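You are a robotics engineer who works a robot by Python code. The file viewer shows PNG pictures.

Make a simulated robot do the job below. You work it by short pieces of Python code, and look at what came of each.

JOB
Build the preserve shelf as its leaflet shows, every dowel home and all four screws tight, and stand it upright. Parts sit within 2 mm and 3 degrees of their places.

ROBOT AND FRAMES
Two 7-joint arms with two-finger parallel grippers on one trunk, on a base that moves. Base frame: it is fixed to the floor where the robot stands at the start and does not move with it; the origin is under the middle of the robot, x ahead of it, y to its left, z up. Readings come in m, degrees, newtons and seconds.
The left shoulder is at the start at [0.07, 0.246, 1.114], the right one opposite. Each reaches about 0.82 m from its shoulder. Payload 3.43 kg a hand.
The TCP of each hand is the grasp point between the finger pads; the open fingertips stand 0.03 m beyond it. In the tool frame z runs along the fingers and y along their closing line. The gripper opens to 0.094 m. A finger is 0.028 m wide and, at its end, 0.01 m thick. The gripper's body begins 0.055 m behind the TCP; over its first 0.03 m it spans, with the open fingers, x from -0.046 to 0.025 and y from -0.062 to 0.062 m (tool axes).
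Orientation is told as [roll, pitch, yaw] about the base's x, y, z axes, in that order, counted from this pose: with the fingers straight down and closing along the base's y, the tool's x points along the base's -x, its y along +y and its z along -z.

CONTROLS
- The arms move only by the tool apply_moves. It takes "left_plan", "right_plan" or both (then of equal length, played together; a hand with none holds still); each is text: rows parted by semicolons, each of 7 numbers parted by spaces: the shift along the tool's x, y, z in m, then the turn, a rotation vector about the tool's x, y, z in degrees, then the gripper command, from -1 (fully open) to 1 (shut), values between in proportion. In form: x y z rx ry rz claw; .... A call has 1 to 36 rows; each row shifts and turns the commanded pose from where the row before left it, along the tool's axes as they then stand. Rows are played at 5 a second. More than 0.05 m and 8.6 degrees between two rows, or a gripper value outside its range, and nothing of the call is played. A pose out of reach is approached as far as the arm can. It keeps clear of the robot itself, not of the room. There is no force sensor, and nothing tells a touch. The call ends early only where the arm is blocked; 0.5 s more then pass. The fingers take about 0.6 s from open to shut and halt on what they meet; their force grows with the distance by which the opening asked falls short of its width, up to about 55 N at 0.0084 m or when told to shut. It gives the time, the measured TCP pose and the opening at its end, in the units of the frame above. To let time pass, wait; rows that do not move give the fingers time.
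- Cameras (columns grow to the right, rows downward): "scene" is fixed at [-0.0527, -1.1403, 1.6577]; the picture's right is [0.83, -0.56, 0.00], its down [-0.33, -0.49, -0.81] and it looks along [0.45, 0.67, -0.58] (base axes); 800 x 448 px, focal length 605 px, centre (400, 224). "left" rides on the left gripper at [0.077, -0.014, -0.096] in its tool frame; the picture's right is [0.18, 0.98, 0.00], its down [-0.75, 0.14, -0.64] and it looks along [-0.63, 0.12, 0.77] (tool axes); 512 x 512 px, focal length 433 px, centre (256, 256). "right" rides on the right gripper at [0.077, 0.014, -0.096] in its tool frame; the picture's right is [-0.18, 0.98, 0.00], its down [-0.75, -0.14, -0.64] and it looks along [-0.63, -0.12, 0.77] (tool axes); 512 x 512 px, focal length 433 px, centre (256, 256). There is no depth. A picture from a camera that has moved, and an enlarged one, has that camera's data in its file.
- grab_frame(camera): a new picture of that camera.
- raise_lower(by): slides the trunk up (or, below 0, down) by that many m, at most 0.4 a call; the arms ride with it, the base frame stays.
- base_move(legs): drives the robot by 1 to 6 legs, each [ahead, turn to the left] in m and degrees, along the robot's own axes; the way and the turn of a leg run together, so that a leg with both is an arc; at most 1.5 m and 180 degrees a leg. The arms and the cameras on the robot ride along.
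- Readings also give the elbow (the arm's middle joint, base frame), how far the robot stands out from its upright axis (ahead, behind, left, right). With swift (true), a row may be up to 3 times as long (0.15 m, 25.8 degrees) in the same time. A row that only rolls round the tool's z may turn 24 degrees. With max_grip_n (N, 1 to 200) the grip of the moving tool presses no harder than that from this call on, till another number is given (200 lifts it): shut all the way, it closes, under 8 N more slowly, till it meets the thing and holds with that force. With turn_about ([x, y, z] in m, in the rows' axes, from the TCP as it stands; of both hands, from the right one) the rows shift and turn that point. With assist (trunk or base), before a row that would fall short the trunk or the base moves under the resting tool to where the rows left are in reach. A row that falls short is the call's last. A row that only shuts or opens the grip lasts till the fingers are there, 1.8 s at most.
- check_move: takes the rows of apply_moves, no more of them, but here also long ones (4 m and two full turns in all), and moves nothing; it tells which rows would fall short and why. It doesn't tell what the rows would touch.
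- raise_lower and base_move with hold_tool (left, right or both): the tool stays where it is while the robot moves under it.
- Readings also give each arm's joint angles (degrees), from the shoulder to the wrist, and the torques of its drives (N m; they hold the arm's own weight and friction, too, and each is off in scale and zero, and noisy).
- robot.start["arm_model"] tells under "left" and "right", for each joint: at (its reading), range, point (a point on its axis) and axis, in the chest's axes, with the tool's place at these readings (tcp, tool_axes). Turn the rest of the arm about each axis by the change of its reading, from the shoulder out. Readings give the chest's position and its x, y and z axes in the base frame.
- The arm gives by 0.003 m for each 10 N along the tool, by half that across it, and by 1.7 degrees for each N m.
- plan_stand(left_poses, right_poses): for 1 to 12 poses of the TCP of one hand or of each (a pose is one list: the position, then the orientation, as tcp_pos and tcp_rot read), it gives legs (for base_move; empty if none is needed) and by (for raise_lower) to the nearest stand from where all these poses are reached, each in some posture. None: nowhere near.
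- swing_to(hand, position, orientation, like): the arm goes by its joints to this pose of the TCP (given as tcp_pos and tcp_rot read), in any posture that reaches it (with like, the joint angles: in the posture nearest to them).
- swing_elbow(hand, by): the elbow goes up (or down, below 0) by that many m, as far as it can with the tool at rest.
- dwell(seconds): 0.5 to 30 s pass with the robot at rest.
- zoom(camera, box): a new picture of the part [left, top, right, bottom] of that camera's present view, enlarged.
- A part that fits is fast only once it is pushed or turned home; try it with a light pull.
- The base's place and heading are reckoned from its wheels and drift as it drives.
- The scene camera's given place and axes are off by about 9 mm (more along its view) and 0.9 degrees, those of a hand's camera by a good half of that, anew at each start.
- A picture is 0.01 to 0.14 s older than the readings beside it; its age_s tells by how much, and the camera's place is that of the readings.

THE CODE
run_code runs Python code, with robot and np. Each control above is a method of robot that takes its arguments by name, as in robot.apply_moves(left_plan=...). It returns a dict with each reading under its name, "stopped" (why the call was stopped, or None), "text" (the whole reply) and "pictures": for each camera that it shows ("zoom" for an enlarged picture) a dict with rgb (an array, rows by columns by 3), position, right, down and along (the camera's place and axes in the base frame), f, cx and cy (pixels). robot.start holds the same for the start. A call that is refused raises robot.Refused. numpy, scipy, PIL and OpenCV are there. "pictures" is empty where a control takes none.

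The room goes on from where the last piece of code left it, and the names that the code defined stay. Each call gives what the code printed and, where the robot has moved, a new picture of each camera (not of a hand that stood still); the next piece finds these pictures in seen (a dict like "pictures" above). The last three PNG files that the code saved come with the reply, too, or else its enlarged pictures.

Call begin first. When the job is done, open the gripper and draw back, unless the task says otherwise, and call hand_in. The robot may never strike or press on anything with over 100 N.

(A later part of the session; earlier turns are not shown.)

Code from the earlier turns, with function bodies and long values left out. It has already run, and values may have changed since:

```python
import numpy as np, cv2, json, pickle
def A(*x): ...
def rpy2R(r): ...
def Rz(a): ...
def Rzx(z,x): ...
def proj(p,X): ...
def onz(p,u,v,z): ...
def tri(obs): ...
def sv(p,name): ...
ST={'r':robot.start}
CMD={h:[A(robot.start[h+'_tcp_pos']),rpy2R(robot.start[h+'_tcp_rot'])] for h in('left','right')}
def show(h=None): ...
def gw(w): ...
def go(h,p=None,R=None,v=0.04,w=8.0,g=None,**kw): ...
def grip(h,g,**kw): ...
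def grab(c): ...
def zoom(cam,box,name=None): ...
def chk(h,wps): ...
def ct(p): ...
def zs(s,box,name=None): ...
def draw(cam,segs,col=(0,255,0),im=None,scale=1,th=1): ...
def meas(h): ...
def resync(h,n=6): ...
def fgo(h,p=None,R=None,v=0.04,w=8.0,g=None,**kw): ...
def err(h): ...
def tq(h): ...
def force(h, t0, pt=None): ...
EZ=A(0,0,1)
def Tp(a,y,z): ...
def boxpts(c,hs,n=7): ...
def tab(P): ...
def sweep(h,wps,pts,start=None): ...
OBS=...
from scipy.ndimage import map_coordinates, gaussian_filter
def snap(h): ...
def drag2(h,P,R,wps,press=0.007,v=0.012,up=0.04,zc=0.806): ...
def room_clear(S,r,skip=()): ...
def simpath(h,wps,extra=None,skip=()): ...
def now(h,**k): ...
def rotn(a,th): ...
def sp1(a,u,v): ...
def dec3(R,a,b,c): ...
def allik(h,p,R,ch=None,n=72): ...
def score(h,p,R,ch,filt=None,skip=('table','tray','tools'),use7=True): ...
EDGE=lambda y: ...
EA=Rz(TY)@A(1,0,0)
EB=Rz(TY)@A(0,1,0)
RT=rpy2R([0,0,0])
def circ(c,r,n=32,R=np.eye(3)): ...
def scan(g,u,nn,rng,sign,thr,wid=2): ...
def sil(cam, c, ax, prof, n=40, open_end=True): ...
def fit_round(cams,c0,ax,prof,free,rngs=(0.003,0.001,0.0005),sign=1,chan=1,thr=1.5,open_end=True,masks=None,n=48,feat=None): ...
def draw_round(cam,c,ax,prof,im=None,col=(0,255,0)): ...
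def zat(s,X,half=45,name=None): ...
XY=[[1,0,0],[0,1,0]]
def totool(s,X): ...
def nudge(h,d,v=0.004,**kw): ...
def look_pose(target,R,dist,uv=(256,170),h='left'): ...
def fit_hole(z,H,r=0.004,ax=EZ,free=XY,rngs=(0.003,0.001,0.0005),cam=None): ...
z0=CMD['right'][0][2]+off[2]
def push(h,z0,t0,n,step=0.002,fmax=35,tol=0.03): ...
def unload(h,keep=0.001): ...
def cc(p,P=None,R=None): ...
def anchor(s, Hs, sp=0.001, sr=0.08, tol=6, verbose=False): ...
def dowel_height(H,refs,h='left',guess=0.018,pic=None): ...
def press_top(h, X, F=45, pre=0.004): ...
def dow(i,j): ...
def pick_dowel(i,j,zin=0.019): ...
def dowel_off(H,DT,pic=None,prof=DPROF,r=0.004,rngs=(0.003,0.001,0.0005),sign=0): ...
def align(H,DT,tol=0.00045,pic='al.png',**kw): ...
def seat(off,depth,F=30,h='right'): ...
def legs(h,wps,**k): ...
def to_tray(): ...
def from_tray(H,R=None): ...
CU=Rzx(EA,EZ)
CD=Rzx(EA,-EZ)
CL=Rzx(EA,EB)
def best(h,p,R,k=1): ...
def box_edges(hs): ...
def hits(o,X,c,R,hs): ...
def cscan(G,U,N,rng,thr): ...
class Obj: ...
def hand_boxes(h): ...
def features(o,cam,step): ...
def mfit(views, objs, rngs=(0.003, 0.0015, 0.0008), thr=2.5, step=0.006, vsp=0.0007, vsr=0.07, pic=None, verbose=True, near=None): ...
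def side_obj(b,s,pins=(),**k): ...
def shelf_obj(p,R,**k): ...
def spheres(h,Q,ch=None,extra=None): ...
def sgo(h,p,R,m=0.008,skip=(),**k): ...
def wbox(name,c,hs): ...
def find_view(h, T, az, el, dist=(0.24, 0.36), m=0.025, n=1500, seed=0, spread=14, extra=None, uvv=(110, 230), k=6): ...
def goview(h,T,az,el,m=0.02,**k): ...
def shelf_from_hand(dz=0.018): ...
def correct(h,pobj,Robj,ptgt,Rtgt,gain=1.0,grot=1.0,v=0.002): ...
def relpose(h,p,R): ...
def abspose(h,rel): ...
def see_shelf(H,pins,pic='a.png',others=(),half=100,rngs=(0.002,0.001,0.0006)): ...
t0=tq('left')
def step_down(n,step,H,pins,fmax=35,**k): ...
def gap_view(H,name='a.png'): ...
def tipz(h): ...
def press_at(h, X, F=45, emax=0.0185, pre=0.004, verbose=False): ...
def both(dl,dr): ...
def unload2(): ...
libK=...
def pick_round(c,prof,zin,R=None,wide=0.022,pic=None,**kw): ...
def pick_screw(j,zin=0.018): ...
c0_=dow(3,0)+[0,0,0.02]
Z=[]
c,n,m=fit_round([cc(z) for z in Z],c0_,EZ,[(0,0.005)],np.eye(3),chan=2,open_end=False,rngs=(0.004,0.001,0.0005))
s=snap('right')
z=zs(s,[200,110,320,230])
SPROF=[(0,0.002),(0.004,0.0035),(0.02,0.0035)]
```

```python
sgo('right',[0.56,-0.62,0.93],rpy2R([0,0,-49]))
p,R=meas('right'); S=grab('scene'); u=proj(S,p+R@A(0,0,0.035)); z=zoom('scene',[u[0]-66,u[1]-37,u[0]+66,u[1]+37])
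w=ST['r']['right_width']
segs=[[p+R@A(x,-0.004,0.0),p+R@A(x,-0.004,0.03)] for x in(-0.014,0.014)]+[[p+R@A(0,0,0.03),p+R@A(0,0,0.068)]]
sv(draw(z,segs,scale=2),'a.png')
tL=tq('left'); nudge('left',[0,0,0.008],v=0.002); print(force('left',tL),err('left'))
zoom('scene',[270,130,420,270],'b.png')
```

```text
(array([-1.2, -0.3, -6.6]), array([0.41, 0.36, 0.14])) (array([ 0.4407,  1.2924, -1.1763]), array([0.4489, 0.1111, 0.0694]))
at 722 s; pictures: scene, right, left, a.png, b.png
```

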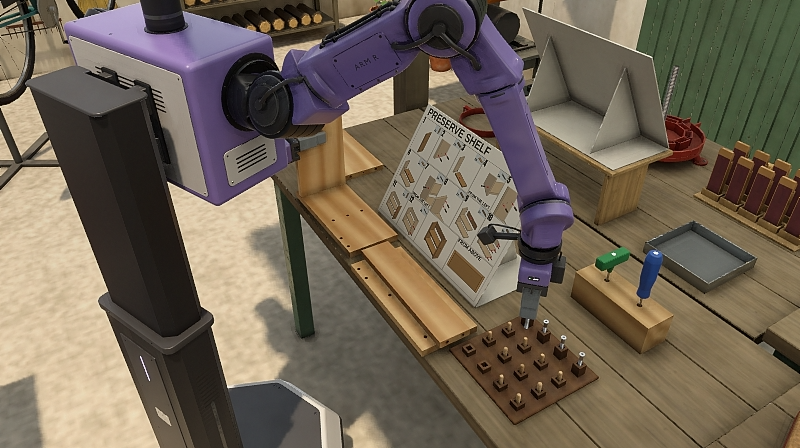

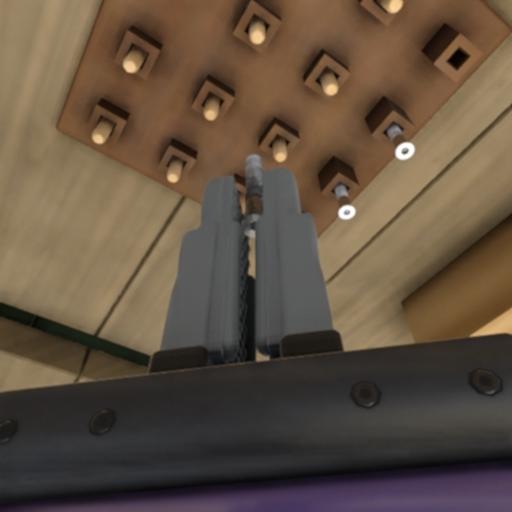

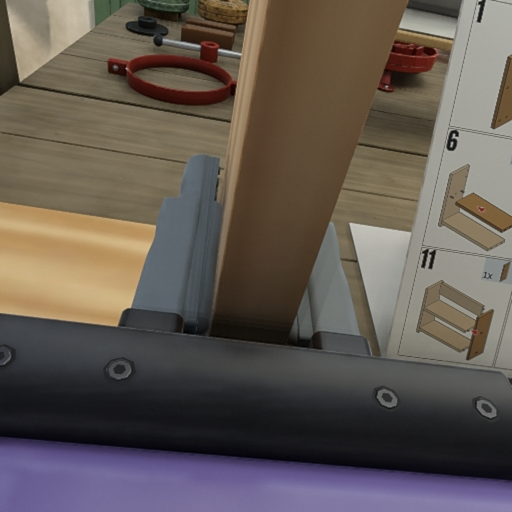

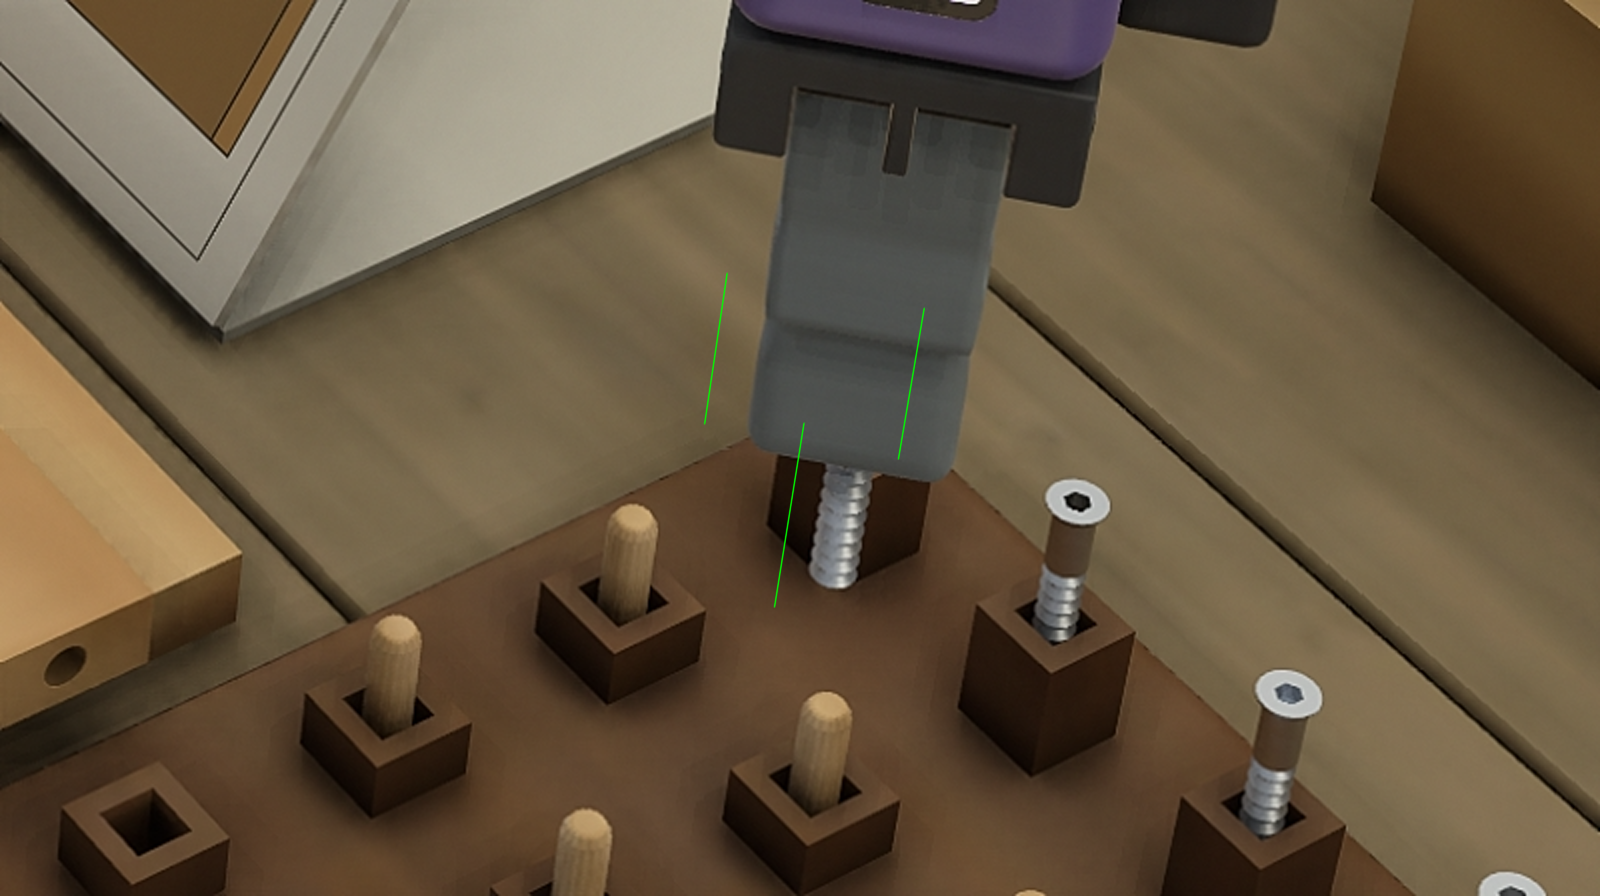

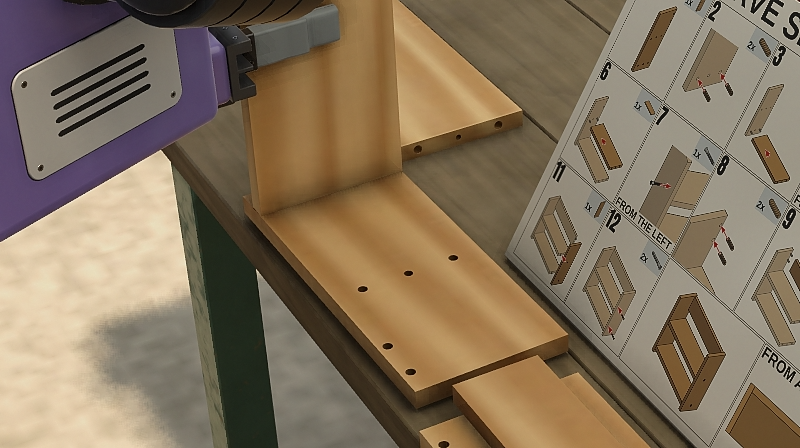

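```python
p,R=meas('left'); print(p)
ZJ=p[2]-0.007-0.7766; print('tcp above joint',ZJ)
# assembly in the left tool frame (x up, z forward, y to the right)
ASM=np.r_[boxpts([-ZJ+0.164,0,0.018],[0.164,0.008,0.065]),boxpts([-ZJ-0.008,0.122,0.018],[0.008,0.15,0.065])]
del OBS['shelf']
nudge('left',[0,0,0.035],v=0.005)
F0=Tp(0.05,0.19,0.985)
wl=[(F0,CU),(F0,Rzx(EA,EZ+EB)),(F0,CL),(F0,Rzx(EA,EB-EZ)),(F0,CD)]
sweep('left',wl,ASM); print(chk('left',wl)); print(simpath('left',wl))
zoom('scene',[270,130,420,270],'b.png')
```

```text
[0.5047 0.1088 0.943 ]
tcp above joint 0.159440460398092
leaflet 0.036 chest 0.142 zmin 0.804
every row is in reach
{'leaflet': 0.17, 'table': 0.094, 'tray': 0.579, 'tools': 0.673, 'post': 0.444, 'riser': 0.493, 'bench': 0.998, 's1': 0.272, 'chest': 0.11, 'col': 0.261, 'other': 0.507}
at 724 s; pictures: scene, left, b.png
```

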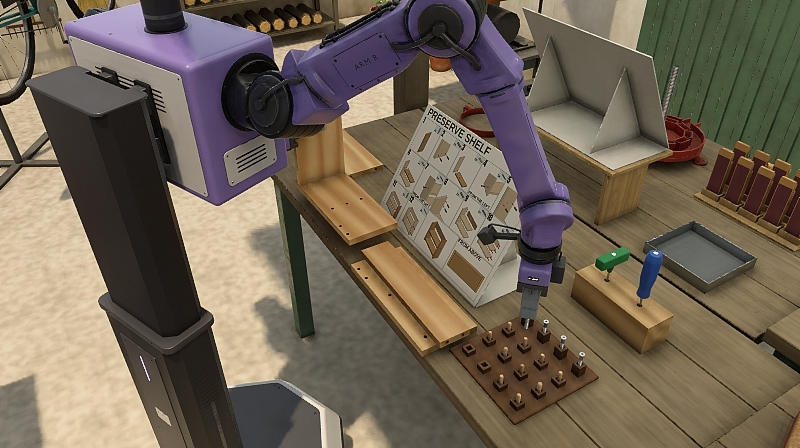

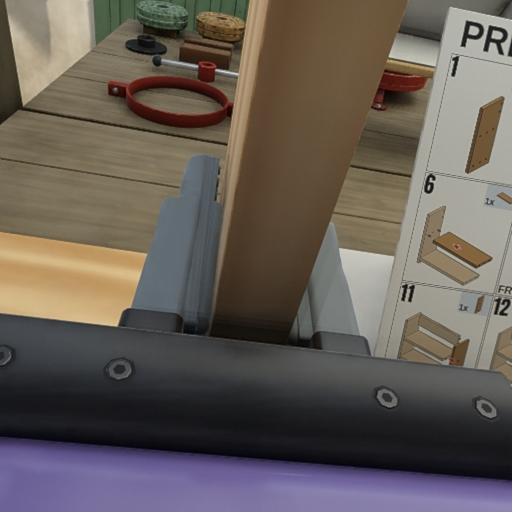

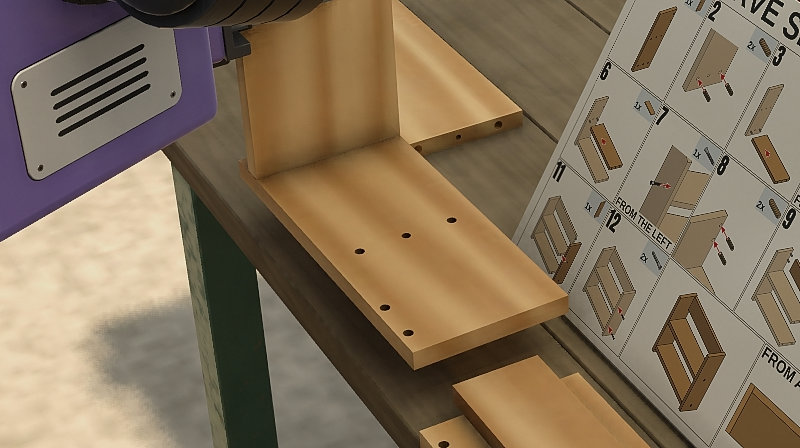

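```python
def set_down(h,zc,fthr=4,step=0.0015,start=0.004,n=8):
    go(h,[CMD[h][0][0],CMD[h][0][1],zc+start+0.002],None,v=0.008); go(h,[CMD[h][0][0],CMD[h][0][1],zc+start],None,v=0.002); t0=tq(h)
    for k in range(n):
        nudge(h,[0,0,-step],v=0.002); f=force(h,t0)[0]
        if f[2]>fthr: break
    print('down: cmd %.1f'%((CMD[h][0][2]-zc)*1000),f,err(h)[0].round(1))
set_down('left',0.7766+ZJ,fthr=8)
unload('left',0); grip('left',gw(0.03))
fgo('left',[CMD['left'][0][0],CMD['left'][0][1],0.7766+0.085],None,v=0.012); grip('left',1); go('left')
p,R=meas('left'); ZJ=p[2]-0.7766; print(ZJ,ST['r']['left_width'],err('left'))
ASM=np.r_[boxpts([-ZJ+0.164,0,0.018],[0.164,0.008,0.065]),boxpts([-ZJ-0.008,0.122,0.018],[0.008,0.15,0.065])]
nudge('left',[0,0,0.04],v=0.005)
F0=Tp(0.05,0.19,0.96); F1=Tp(0.05,0.19,1.03)
wl=[(F0,CU),(F0,Rzx(EA,EZ+EB)),(F0,CL),(F1,Rzx(EA,EB-EZ)),(F1,CD)]
sweep('left',wl,ASM); print(chk('left',wl)); print(simpath('left',wl))
```

```text
down: cmd -3.5 [-1.1 -0.2 10.5] [0.9 0.8 3.2]
0.08504205050802127 0.0202 (array([0.9625, 0.5606, 0.0421]), array([-0.3366, -0.1655,  0.1103]))
leaflet 0.038 chest 0.156 zmin 0.787
every row is in reach
{'leaflet': 0.136, 'table': 0.085, 'tray': 0.566, 'tools': 0.673, 'post': 0.444, 'riser': 0.493, 'bench': 0.998, 's1': 0.24, 'chest': 0.15, 'col': 0.262, 'other': 0.541}
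at 735 s; pictures: scene, left
```

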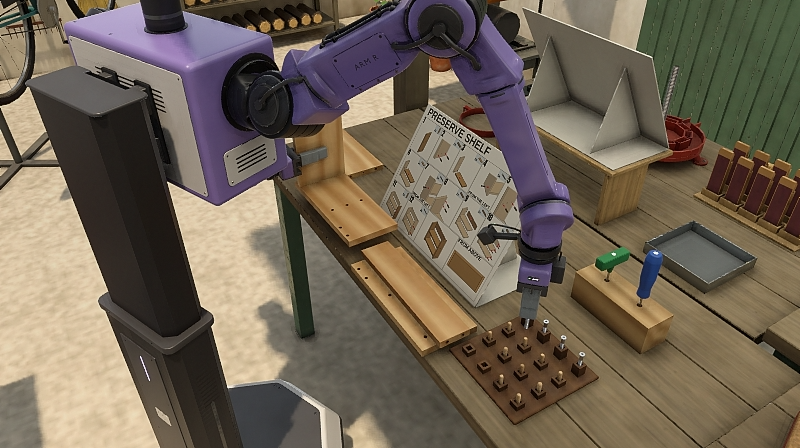

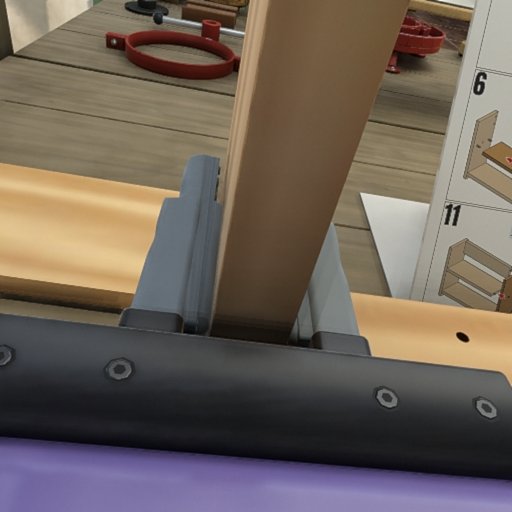

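```python
for p_,R_ in wl:
    fgo('left',p_,R_,v=0.015,w=4); print(ST['r']['left_width'],ST['r']['left_joint angles'],err('left')[1].round(2))
for y in (0.1,0.07,0.04,0.0): print(y,chk('left',[(Tp(0.052,y,1.02),CD),(Tp(0.052,y,1.0035),CD)])[:80])
```

```text
0.0202 [50.9, 62.7, 73.8, 119.5, 128.6, -67.0, -33.6] [-0.15 -0.16  0.23]
0.0202 [46.4, 63.4, 79.0, 119.5, 126.7, -64.6, 9.6] [ 0.35 -0.31  0.06]
0.0202 [41.8, 63.6, 84.0, 119.6, 125.3, -62.7, 53.0] [ 0.37 -0.28  0.23]
0.0202 [42.4, 70.9, 91.6, 131.2, 133.2, -57.0, 88.3] [ 0.09 -0.37 -0.18]
0.0202 [35.2, 70.5, 98.9, 131.4, 132.6, -55.4, 130.7] [ 0.35 -0.29  0.13]
0.1 every row is in reach
0.07 every row is in reach
0.04 every row is in reach
0.0 every row is in reach
at 749 s; pictures: scene, left
```

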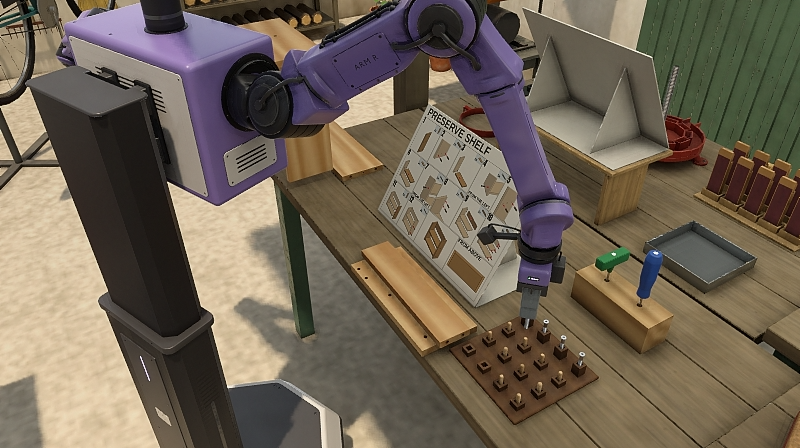

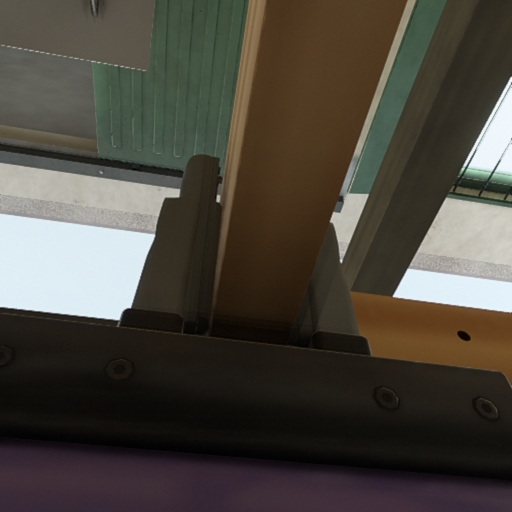

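```python
zc=0.7605+0.328-ZJ
fgo('left',Tp(0.052,0.04,zc+0.02),CD,v=0.015); set_down('left',zc,fthr=9); show('left')
p,R=meas('left'); HS1=p+R@A(-ZJ-0.016,0,0.018); print(HS1)
t=tab(HS1); OBS['asm_top']=(t+[-0.066,-0.03,-0.018],t+[0.066,0.275,0.0]); OBS['asm_v']=(t+[-0.066,-0.01,-0.35],t+[0.066,0.01,0])
sgo('right',[0.6,-0.52,1.1],RT); sgo('right',[0.62,-0.3,1.21],RT); sgo('right',[HS1[0],HS1[1]-0.03,1.215],RT); sgo('right',HS1+[0,0,0.068+0.025],RT,v=0.015); resync('right',3); show('right')
s=snap('right'); z=zat(s,HS1,60); sv(draw(cc(z),[circ(HS1,0.0035)],scale=2),'a.png')
```

```text
down: cmd -3.5 [ 1.4  0.5 10.3] [1.8 1.6 2.8]
left [0.5035 0.0399 1.0018] [61.7, -89.7, -64.1] w 0.0202 q [29.3, 43.3, 93.4, 126.5, 139.4, -72.2, 114.9] tq [4.7, 1.85, 4.24, 3.89, -0.11, -0.18, -0.34]
[0.5215 0.0381 1.1037]
Traceback (most recent call last):
  File "code121", line 6, in <module>
    sgo('right',[0.6,-0.52,1.1],RT); sgo('right',[0.62,-0.3,1.21],RT); sgo('right',[HS1[0],HS1[1]-0.03,1.215],RT); sgo('right',HS1+[0,0,0.068+0.025],RT,v=0.015); resync('right',3); show('right')
                                     ~~~^^^^^^^^^^^^^^^^^^^^^^^^^^^^^
RuntimeError: right hand would fall short: row 1 (row 1: the arm would meet the robot's body; short by 0.014 m and 0.0 degrees; another posture of the arm reaches the last pose; with assist the robot looks for a place from which the rows are in reach)
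at 758 s; pictures: scene, right, left
```

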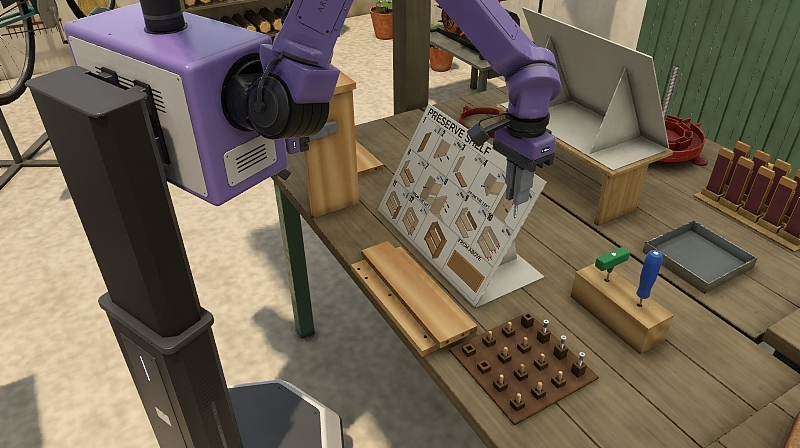

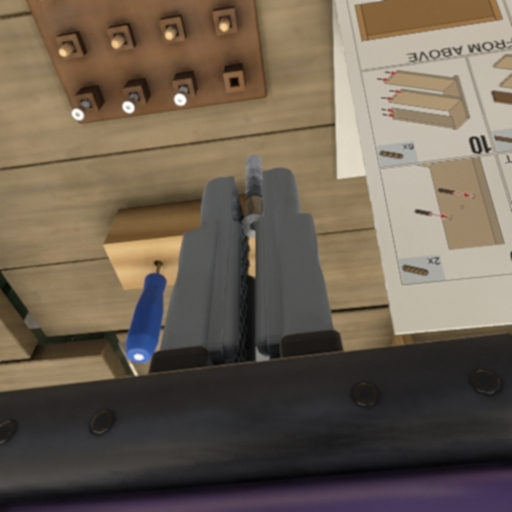

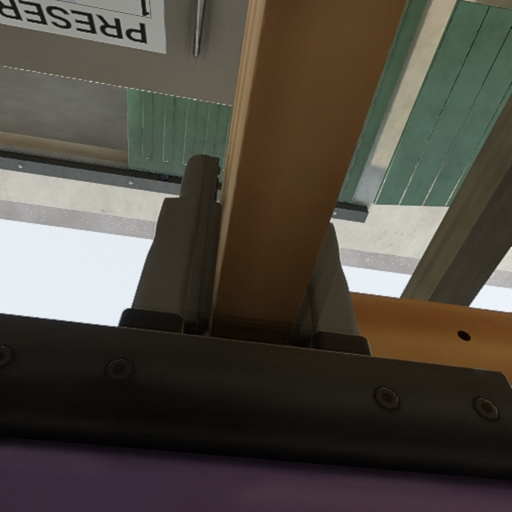

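```python
show('right')
sgo('right',[0.7,-0.38,1.14],RT); show('right'); sgo('right',[0.65,-0.12,1.21],RT); show('right')
sgo('right',[HS1[0],HS1[1]-0.02,1.215],RT); sgo('right',HS1+[0,0,0.068+0.025],RT,v=0.015); resync('right',3); show('right')
s=snap('right'); z=zat(s,HS1,60); sv(draw(cc(z),[circ(HS1,0.0035)],scale=2),'a.png')
```

```text
right [ 0.6003 -0.5191  1.0995] [-0.3, 0.0, -0.2] w 0.0085 q [160.9, 9.9, -51.5, 118.4, 25.7, -49.6, -27.5] tq [8.42, -7.32, -1.46, -5.86, 0.11, -0.03, 0.03]
right [ 0.7009 -0.3789  1.1398] [-0.3, 0.0, -0.3] w 0.0085 q [153.0, -1.2, -33.2, 104.5, 35.7, -63.7, -2.9] tq [12.24, -3.54, -2.28, -6.67, 0.15, 0.09, 0.03]
right [ 0.6509 -0.1199  1.2106] [0.0, 0.0, 0.3] w 0.0085 q [163.8, -9.8, 3.6, 99.2, 30.5, -75.6, 43.6] tq [12.7, 2.2, -1.36, -7.29, 0.13, -0.06, 0.12]
resync right [0.5297 0.8871 0.867 ] [-0.0347  0.0053  0.2197]
right [0.5221 0.0392 1.1963] [-0.1, 0.0, 0.3] w 0.0085 q [158.4, -6.3, 39.4, 96.7, 10.8, -74.3, 84.5] tq [11.66, 6.5, 1.48, -6.82, 0.02, 0.13, 0.03]
at 766 s; pictures: scene, right, left, a.png
```

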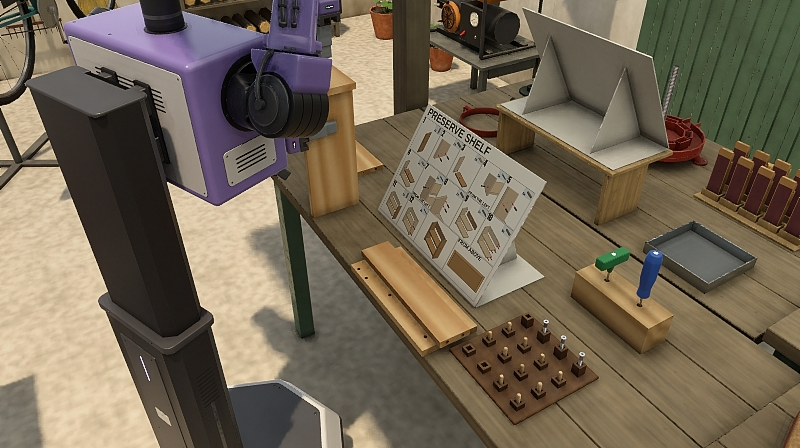

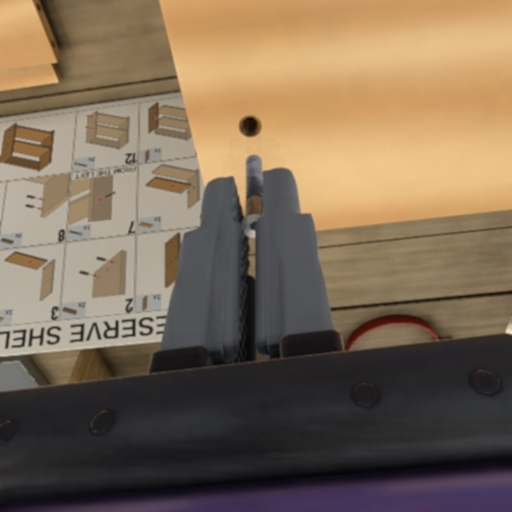

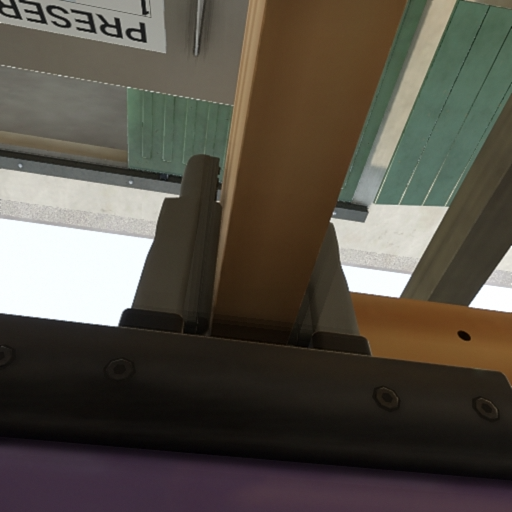

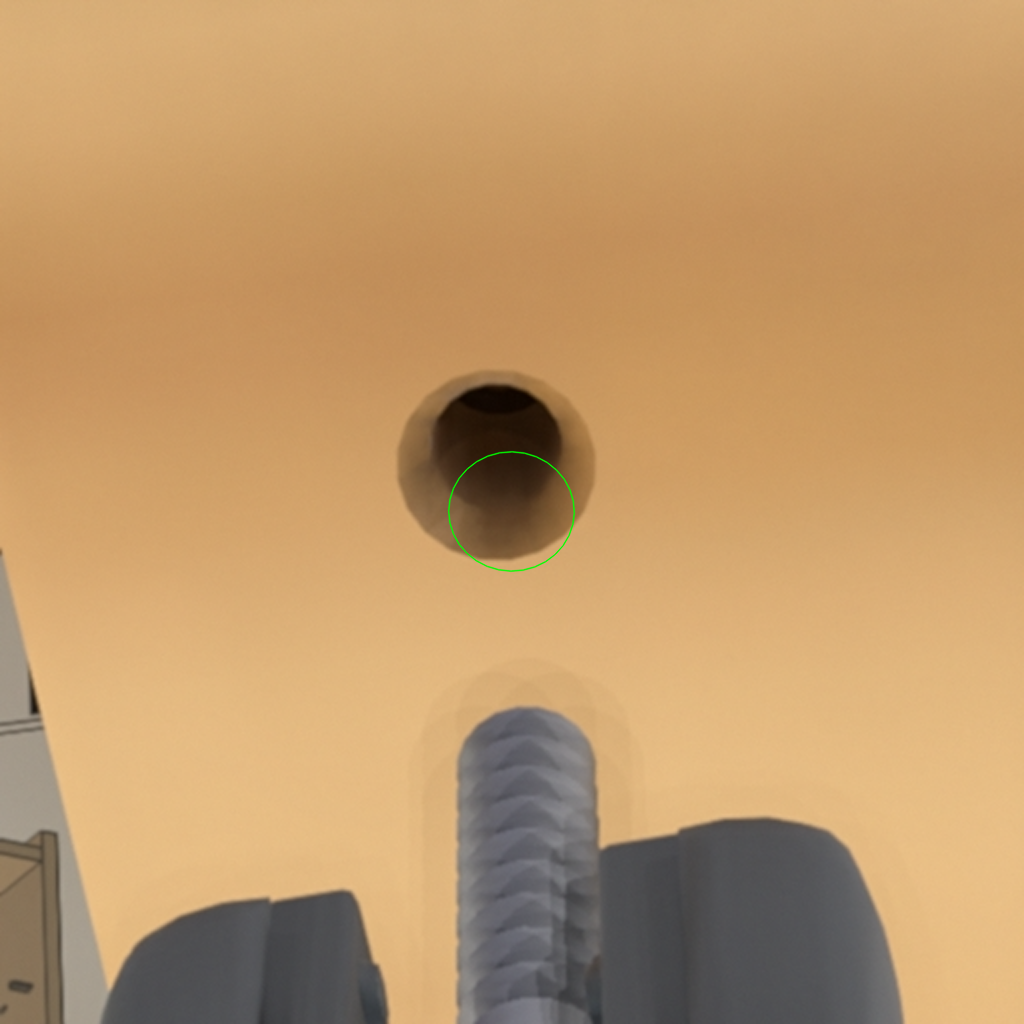

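```python
def see_csk(H,pic=None,rngs=(0.004,0.001,0.0005)):
    s=snap('right'); z=zat(s,H,45); c,n,m=fit_round([cc(z)],H,EZ,[(0,0.0055)],XY,rngs,sign=-1,chan=0,open_end=False,thr=1.5)
    if pic: sv(draw(cc(z),[circ(c,0.0055)]),pic)
    if n<20 or m>0.15: raise RuntimeError('poor fit %d %.2f'%(n,m))
    return c,totool(s,c)
def own_align(H,TIP,hover=0.014,tol=0.00045,see=see_csk):
    for k in range(6):
        H,t=see(H,'al.png',*([] if k==0 else [(0.0015,0.0006)])); d=CMD['right'][1]@(t-TIP-[0,0,hover]); print(' ',H,(d*1000).round(2))
        if k>0 and np.hypot(*d[:2])<tol: break
        nudge('right',d*([1,1,1] if k==0 else [.6,.6,0]))
    return H,d
HS1[2]=1.105; ST_=A(-0.0003,-0.0005,0.067)
HS1,d=own_align(HS1,ST_)
z0=CMD['right'][0][2]+d[2]-0.014; nudge('right',[0,0,d[2]-0.010],v=0.003); t0=tq('right')
for k in range(9):
    nudge('right',[0,0,-0.003],v=0.0015); e=err('right')[0]; F=force('right',t0)[0]; print('depth %.1f'%((z0-CMD['right'][0][2])*1000-e[2]),e.round(1),F)
    if F[2]>7: break
```

```text
Traceback (most recent call last):
  File "code123", line 14, in <module>
    HS1,d=own_align(HS1,ST_)
          ~~~~~~~~~^^^^^^^^^
  File "code123", line 9, in own_align
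    H,t=see(H,'al.png',*([] if k==0 else [(0.0015,0.0006)])); d=CMD['right'][1]@(t-TIP-[0,0,hover]); print(' ',H,(d*1000).round(2))
        ~~~^^^^^^^^^^^^^^^^^^^^^^^^^^^^^^^^^^^^^^^^^^^^^^^^^
  File "code123", line 5, in see_csk
    if n<20 or m>0.15: raise RuntimeError('poor fit %d %.2f'%(n,m))
                       ^^^^^^^^^^^^^^^^^^^^^^^^^^^^^^^^^^^^^^^^^^^^
RuntimeError: poor fit 23 0.17
at 766 s; pictures: al.png
```

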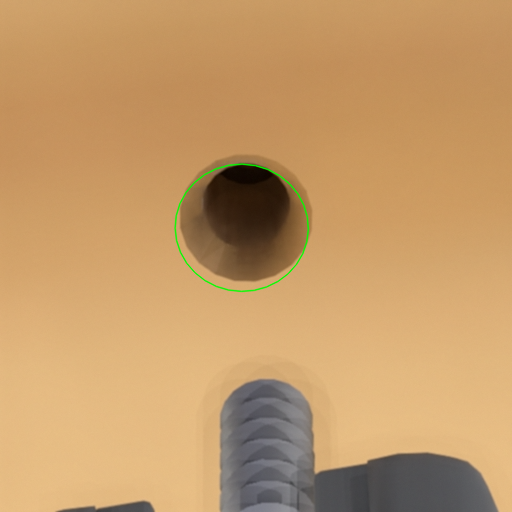

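```python
libL=r'''
FIRST=[False]
def scan(g,u,nn,rng,sign,thr,wid=2):
    H,W=g.shape; s=np.arange(-rng-1,rng+1.01,0.25); P=u+s[:,None]*nn; d=A(-nn[1],nn[0])
    if P.min()<3 or P[:,0].max()>W-3 or P[:,1].max()>H-3: return None
    pr=np.mean([map_coordinates(g,[(P+d*k)[:,1]-.5,(P+d*k)[:,0]-.5],order=1) for k in range(-wid,wid+1)],0)
    gr=(pr[8:]-pr[:-8])/2; ss=s[4:-4]; gr=np.abs(gr) if sign==0 else gr*sign; k=gr.argmax()
    if FIRST[0]:
        pk=np.where((gr[1:-1]>thr)&(gr[1:-1]>=gr[2:])&(gr[1:-1]>gr[:-2]))[0]
        if not len(pk): return None
        k=pk[0]+1
    if gr[k]<thr or k<2 or k>len(gr)-3: return None
    lo=k
    while lo>0 and gr[k]>=gr[lo-1]>0.5*gr[k]: lo-=1
    hi=k
    while hi<len(gr)-1 and gr[k]>=gr[hi+1]>0.5*gr[k]: hi+=1
    w=gr[lo:hi+1]-0.5*gr[k]; return u+nn*(w@ss[lo:hi+1])/w.sum()
def fit_first(*a,**k):
    FIRST[0]=True
    try: return fit_round(*a,**k)
    finally: FIRST[0]=False
def see_csk(H,pic=None,rngs=(0.004,0.0012,0.0008)):
    s=snap('right'); z=zat(s,H,45); c,n,m=fit_first([cc(z)],H,EZ,[(0,0.0056)],XY,rngs,sign=-1,chan=0,open_end=False,thr=2.0)
    if pic: sv(draw(cc(z),[circ(c,0.0056)]),pic)
    if n<20 or m>0.15: raise RuntimeError('poor fit %d %.2f'%(n,m))
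    return c,totool(s,c)
def own_align(H,TIP,hover=0.014,tol=0.00045,see=None):
    see=see or see_csk
    for k in range(6):
        H,t=see(H,'al.png',*([] if k==0 else [(0.0015,0.0008)])); d=CMD['right'][1]@(t-TIP-[0,0,hover]); print(' ',H,(d*1000).round(2))
        if k>0 and np.hypot(*d[:2])<tol: break
        nudge('right',d*([1,1,1] if k==0 else [.6,.6,0]))
    return H,d
def drop_screw(d,hover=0.014,n=9):
    z0=CMD['right'][0][2]+d[2]-hover; nudge('right',[0,0,d[2]-hover+0.004],v=0.003); t0=tq('right')
    for k in range(n):
        nudge('right',[0,0,-0.003],v=0.0015); e=err('right')[0]; F=force('right',t0)[0]; print('depth %.1f'%((z0-CMD['right'][0][2])*1000-e[2]),e.round(1),F)
        if F[2]>7: break
    return z0,t0
'''
open('libL.py','w').write(libL); exec(libL)
HS1,d=own_align(HS1,ST_)
z0,t0=drop_screw(d)
```

```text
Traceback (most recent call last):
  File "code124", line 43, in <module>
    HS1,d=own_align(HS1,ST_)
          ~~~~~~~~~^^^^^^^^^
RuntimeError: poor fit 48 0.17
at 766 s; pictures: al.png
```

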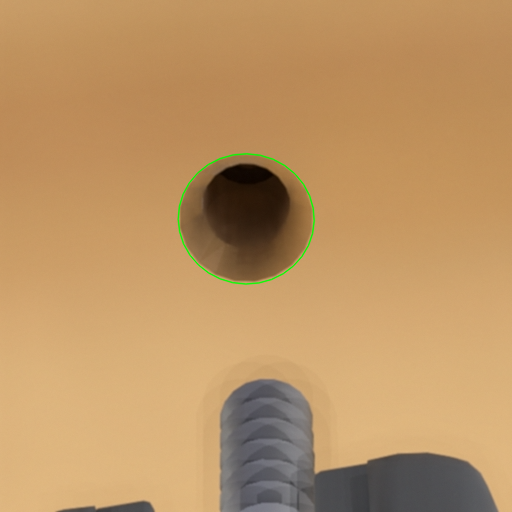

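```python
libL=libL.replace('0.0056','0.00543'); open('libL.py','w').write(libL); exec(libL)
HS1,d=own_align(HS1,ST_)
z0,t0=drop_screw(d)
```

```text
[0.5182 0.0378 1.105 ] [ -3.82  -1.06 -10.73]
  [0.5182 0.038  1.105 ] [ 0.25 -0.45 -0.31]
  [0.5187 0.0382 1.105 ] [ 0.06  0.5  -0.16]
  [0.5189 0.0383 1.105 ] [-0.12  0.3  -0.71]
depth -1.3 [-0.2  0.3  0.3] [1.  2.9 0.6]
depth 1.8 [0.3 0.8 0.2] [1.9 4.1 1.3]
depth 4.5 [-0.1  0.9  0.5] [1.6 3.6 1.1]
depth 8.0 [0.4 1.3 0. ] [1.7 3.6 1.1]
depth 10.5 [-0.   0.9  0.5] [1.6 4.  0.7]
depth 13.5 [0.5 0.9 0.5] [2.3 4.1 0.5]
depth 17.0 [0.1 0.9 0. ] [1.  2.4 0.9]
depth 18.0 [-0.2  1.3  2. ] [1.1 2.5 3.7]
depth 18.8 [0.1 1.  4.2] [ 1.4  2.8 10. ]
at 776 s; pictures: scene, right, left, al.png
```

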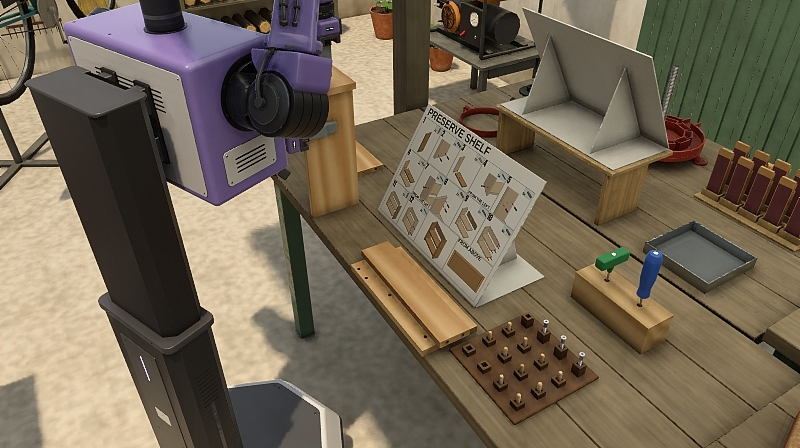

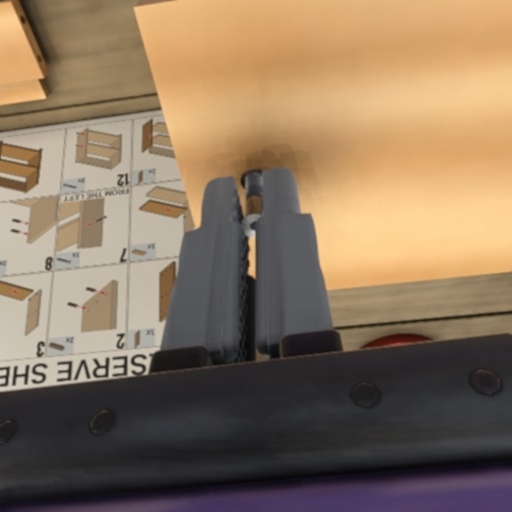

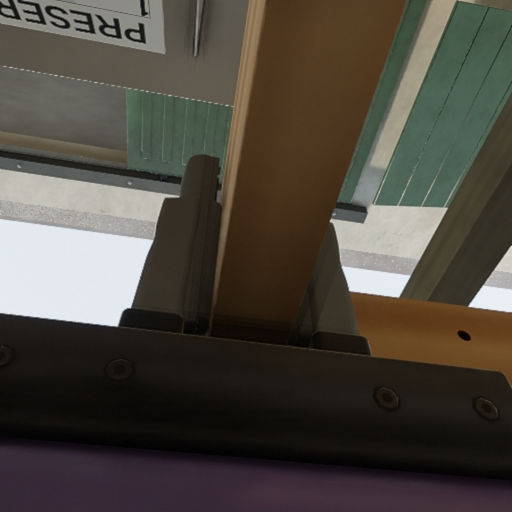

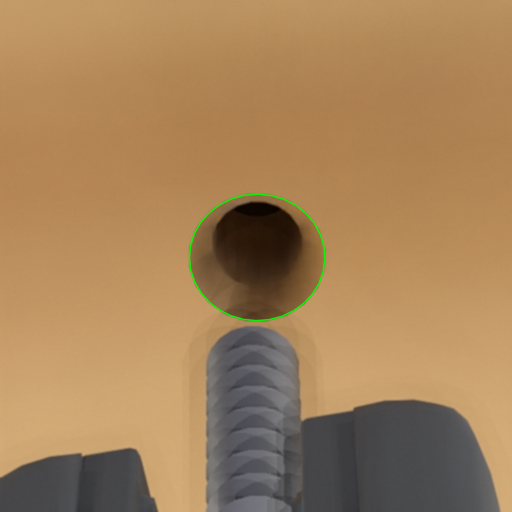

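```python
print([l for l in ST['r']['text'].split('\n') if 'allow' in l])
for k in range(3):
    go('right',CMD['right'][0],Rz(-25)@CMD['right'][1],w=6); e=err('right'); print('depth %.1f'%((z0-CMD['right'][0][2])*1000-e[0][2]),e[0].round(1),e[1].round(1),force('right',t0),tq('right')[6],ST['r']['right_joint angles'][6])
unload('right',0.0005); grip('right',gw(0.026)); nudge('right',[0,0,0.03],v=0.006)
def see_head(c,pic='a.png',rngs=(0.003,0.001,0.0005),free=np.eye(3)):
    s=snap('right'); z=zat(s,c,45); cam=cc(z)
    feat=lambda im:im[...,2]-0.6*im[...,0]
    c,n,m=fit_round([cam],c,EZ,[(0,0.005)],free,rngs,open_end=False,feat=feat,thr=1.0)
    if pic: sv(draw(cam,[circ(c,0.005)]),pic)
    return c,n,m,z
c,n,m,z=see_head(HS1+[0,0,0.0315]); print((c-HS1)*1000,n,m)
```

```text
["right joints allow a turn about the tool's z of: [40.0, -340.0]"]
depth 18.8 [-0.3  1.2  4.2] [-0.  -0.2  0.1] (array([2.5, 4.6, 9.3]), array([-1.12,  0.32,  0.18])) 0.24 107.0
depth 20.0 [1.4 1.  3. ] [ 0.2 -0.1  0.1] (array([2.5, 3.7, 8.7]), array([-0.81,  0.5 ,  0.17])) 0.25 132.6
depth 20.4 [0.8 1.3 2.6] [ 0. -0.  0.] (array([0.3, 7.4, 7. ]), array([-1.6 ,  0.08,  0.17])) 0.22 150.5
[ 0.9787  0.3004 30.7017] 48 0.01
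at 783 s; pictures: scene, right, left, a.png
```

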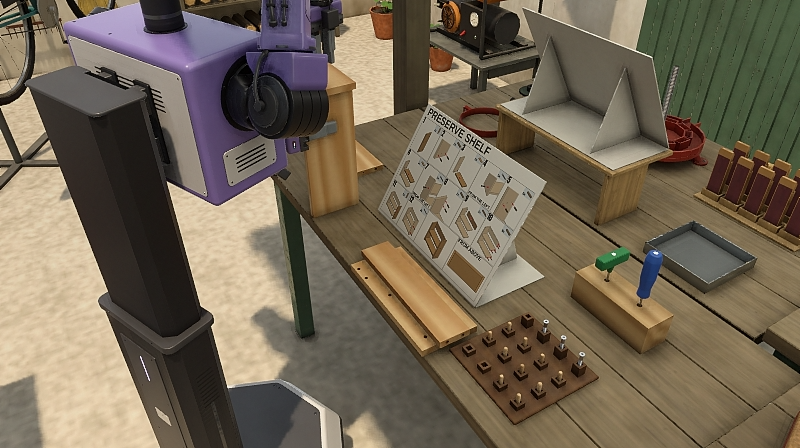

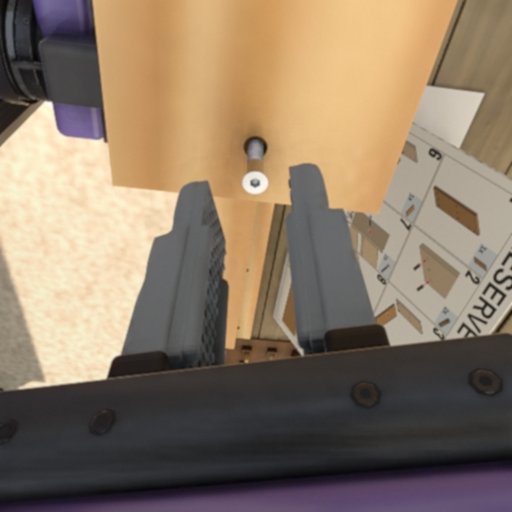

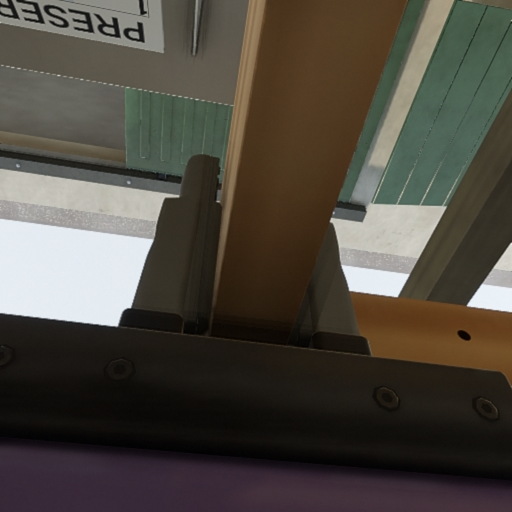

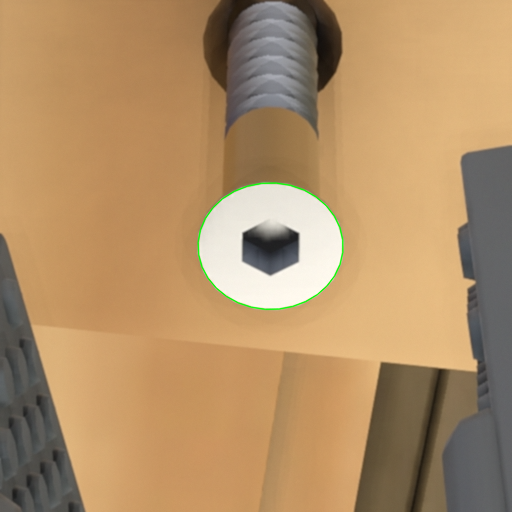

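```python
HEAD=c.copy()
def hi_to_tools():
    sgo('right',[CMD['right'][0][0],CMD['right'][0][1],max(1.22,CMD['right'][0][2])],None,v=0.02); sgo('right',None,RT); sgo('right',[0.66,-0.12,max(1.22,CMD['right'][0][2])],RT); sgo('right',[0.72,-0.38,1.19],RT); sgo('right',[0.76,-0.58,1.1],RT)
hi_to_tools(); show('right')
KT=A(0.815,-0.586,0.905); KV=[]
for rp in ([0,0,0],[0,10,-60]):
    R=rpy2R(rp); P=look_pose(KT,R,0.21,(256,150),'right'); print(P)
    sgo('right',P,R,g=-1,skip=('tools',)); s=snap('right'); KV.append(zat(s,KT-[0,0,0.02],110))
sv(np.concatenate([k['rgb'] for k in KV],1),'a.png'); show('right')
def white(z):
    m=(z['rgb'].min(2)>190).astype(np.uint8); n,lab,st,c=cv2.connectedComponentsWithStats(m); u=proj(cc(z),KT)
    k=min([i for i in range(1,n) if st[i,4]>100],key=lambda i:np.linalg.norm(c[i]-u)); return c[k]+.5
print(tri([(cc(z),*white(z)) for z in KV]))
```

```text
right [ 0.7572 -0.5801  1.0992] [-0.2, 0.1, -0.3] w 0.0267 q [151.7, 83.3, 26.7, 71.7, -48.4, -109.9, 41.0] tq [9.39, -13.29, 7.92, -0.77, -0.02, 0.09, 0.1]
[ 0.8093 -0.5854  0.9905]
[ 0.8201 -0.5937  0.9902]
Traceback (most recent call last):
  File "code127", line 9, in <module>
    sgo('right',P,R,g=-1,skip=('tools',)); s=snap('right'); KV.append(zat(s,KT-[0,0,0.02],110))
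    ~~~^^^^^^^^^^^^^^^^^^^^^^^^^^^^^^^^^^
RuntimeError: right hand would fall short: row 1 (row 1: the arm is stretched; short by 0.003 m and 8.0 degrees; the last pose is in reach with the trunk moved by -0.1 m; with assist the robot looks for a place from which the rows are in reach)
at 795 s; pictures: scene, right, left, 1261_zoom.png
```

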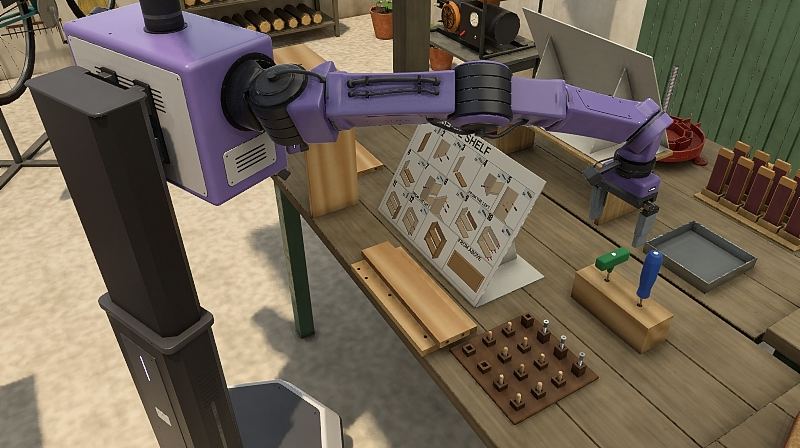

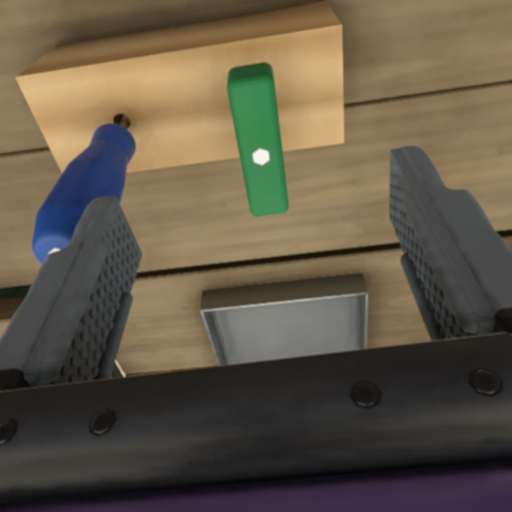

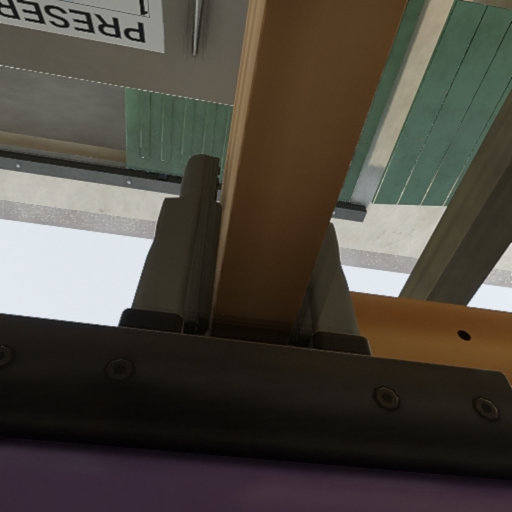

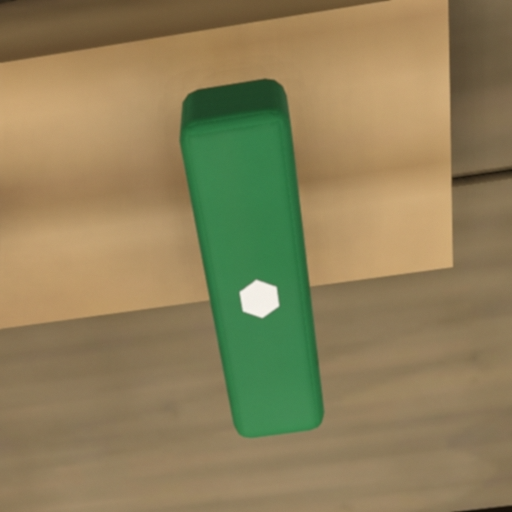

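```python
R=rpy2R([0,-20,-25]); P=look_pose(KT,R,0.22,(256,150),'right'); print(P)
sgo('right',P,R,g=-1,skip=('tools',)); s=snap('right'); KV.append(zat(s,KT-[0,0,0.02],110))
def white(z,X):
    m=(z['rgb'].min(2)>170).astype(np.uint8); n,lab,st,c=cv2.connectedComponentsWithStats(m); u=proj(cc(z),X)
    k=min([i for i in range(1,n) if st[i,4]>100],key=lambda i:np.linalg.norm(c[i]-u)); return c[k]+.5
KT,e=tri([(cc(z),*white(z,KT)) for z in KV]); print(KT,e)
c=cc(KV[0]); print([onz(c,u,v,KT[2]-0.002) for u,v in[(181,135),(290,118),(234,432),(324,420)]])
sv(np.concatenate([k['rgb'] for k in KV],1),'a.png'); show('right')
print(chk('right',[(KT+[0,0,0.06],RT),(KT-[0,0,0.018],RT)]))
```

```text
[ 0.7777 -0.5672  0.9903]
[ 0.8194 -0.586   0.8971] [1.0, 1.0]
[array([ 0.7832, -0.5948,  0.8951]), array([ 0.7842, -0.5737,  0.8951]), array([ 0.853 , -0.5986,  0.8951]), array([ 0.8538, -0.5772,  0.8951])]
right [ 0.7752 -0.5675  0.9902] [-0.1, -20.1, -25.2] w 0.0938 q [152.1, 98.5, 21.3, 87.5, -88.3, -80.3, 66.4] tq [7.39, -13.01, 8.34, 0.36, -0.06, 0.04, 0.06]
every row is in reach
at 797 s; pictures: scene, right, left, a.png
```

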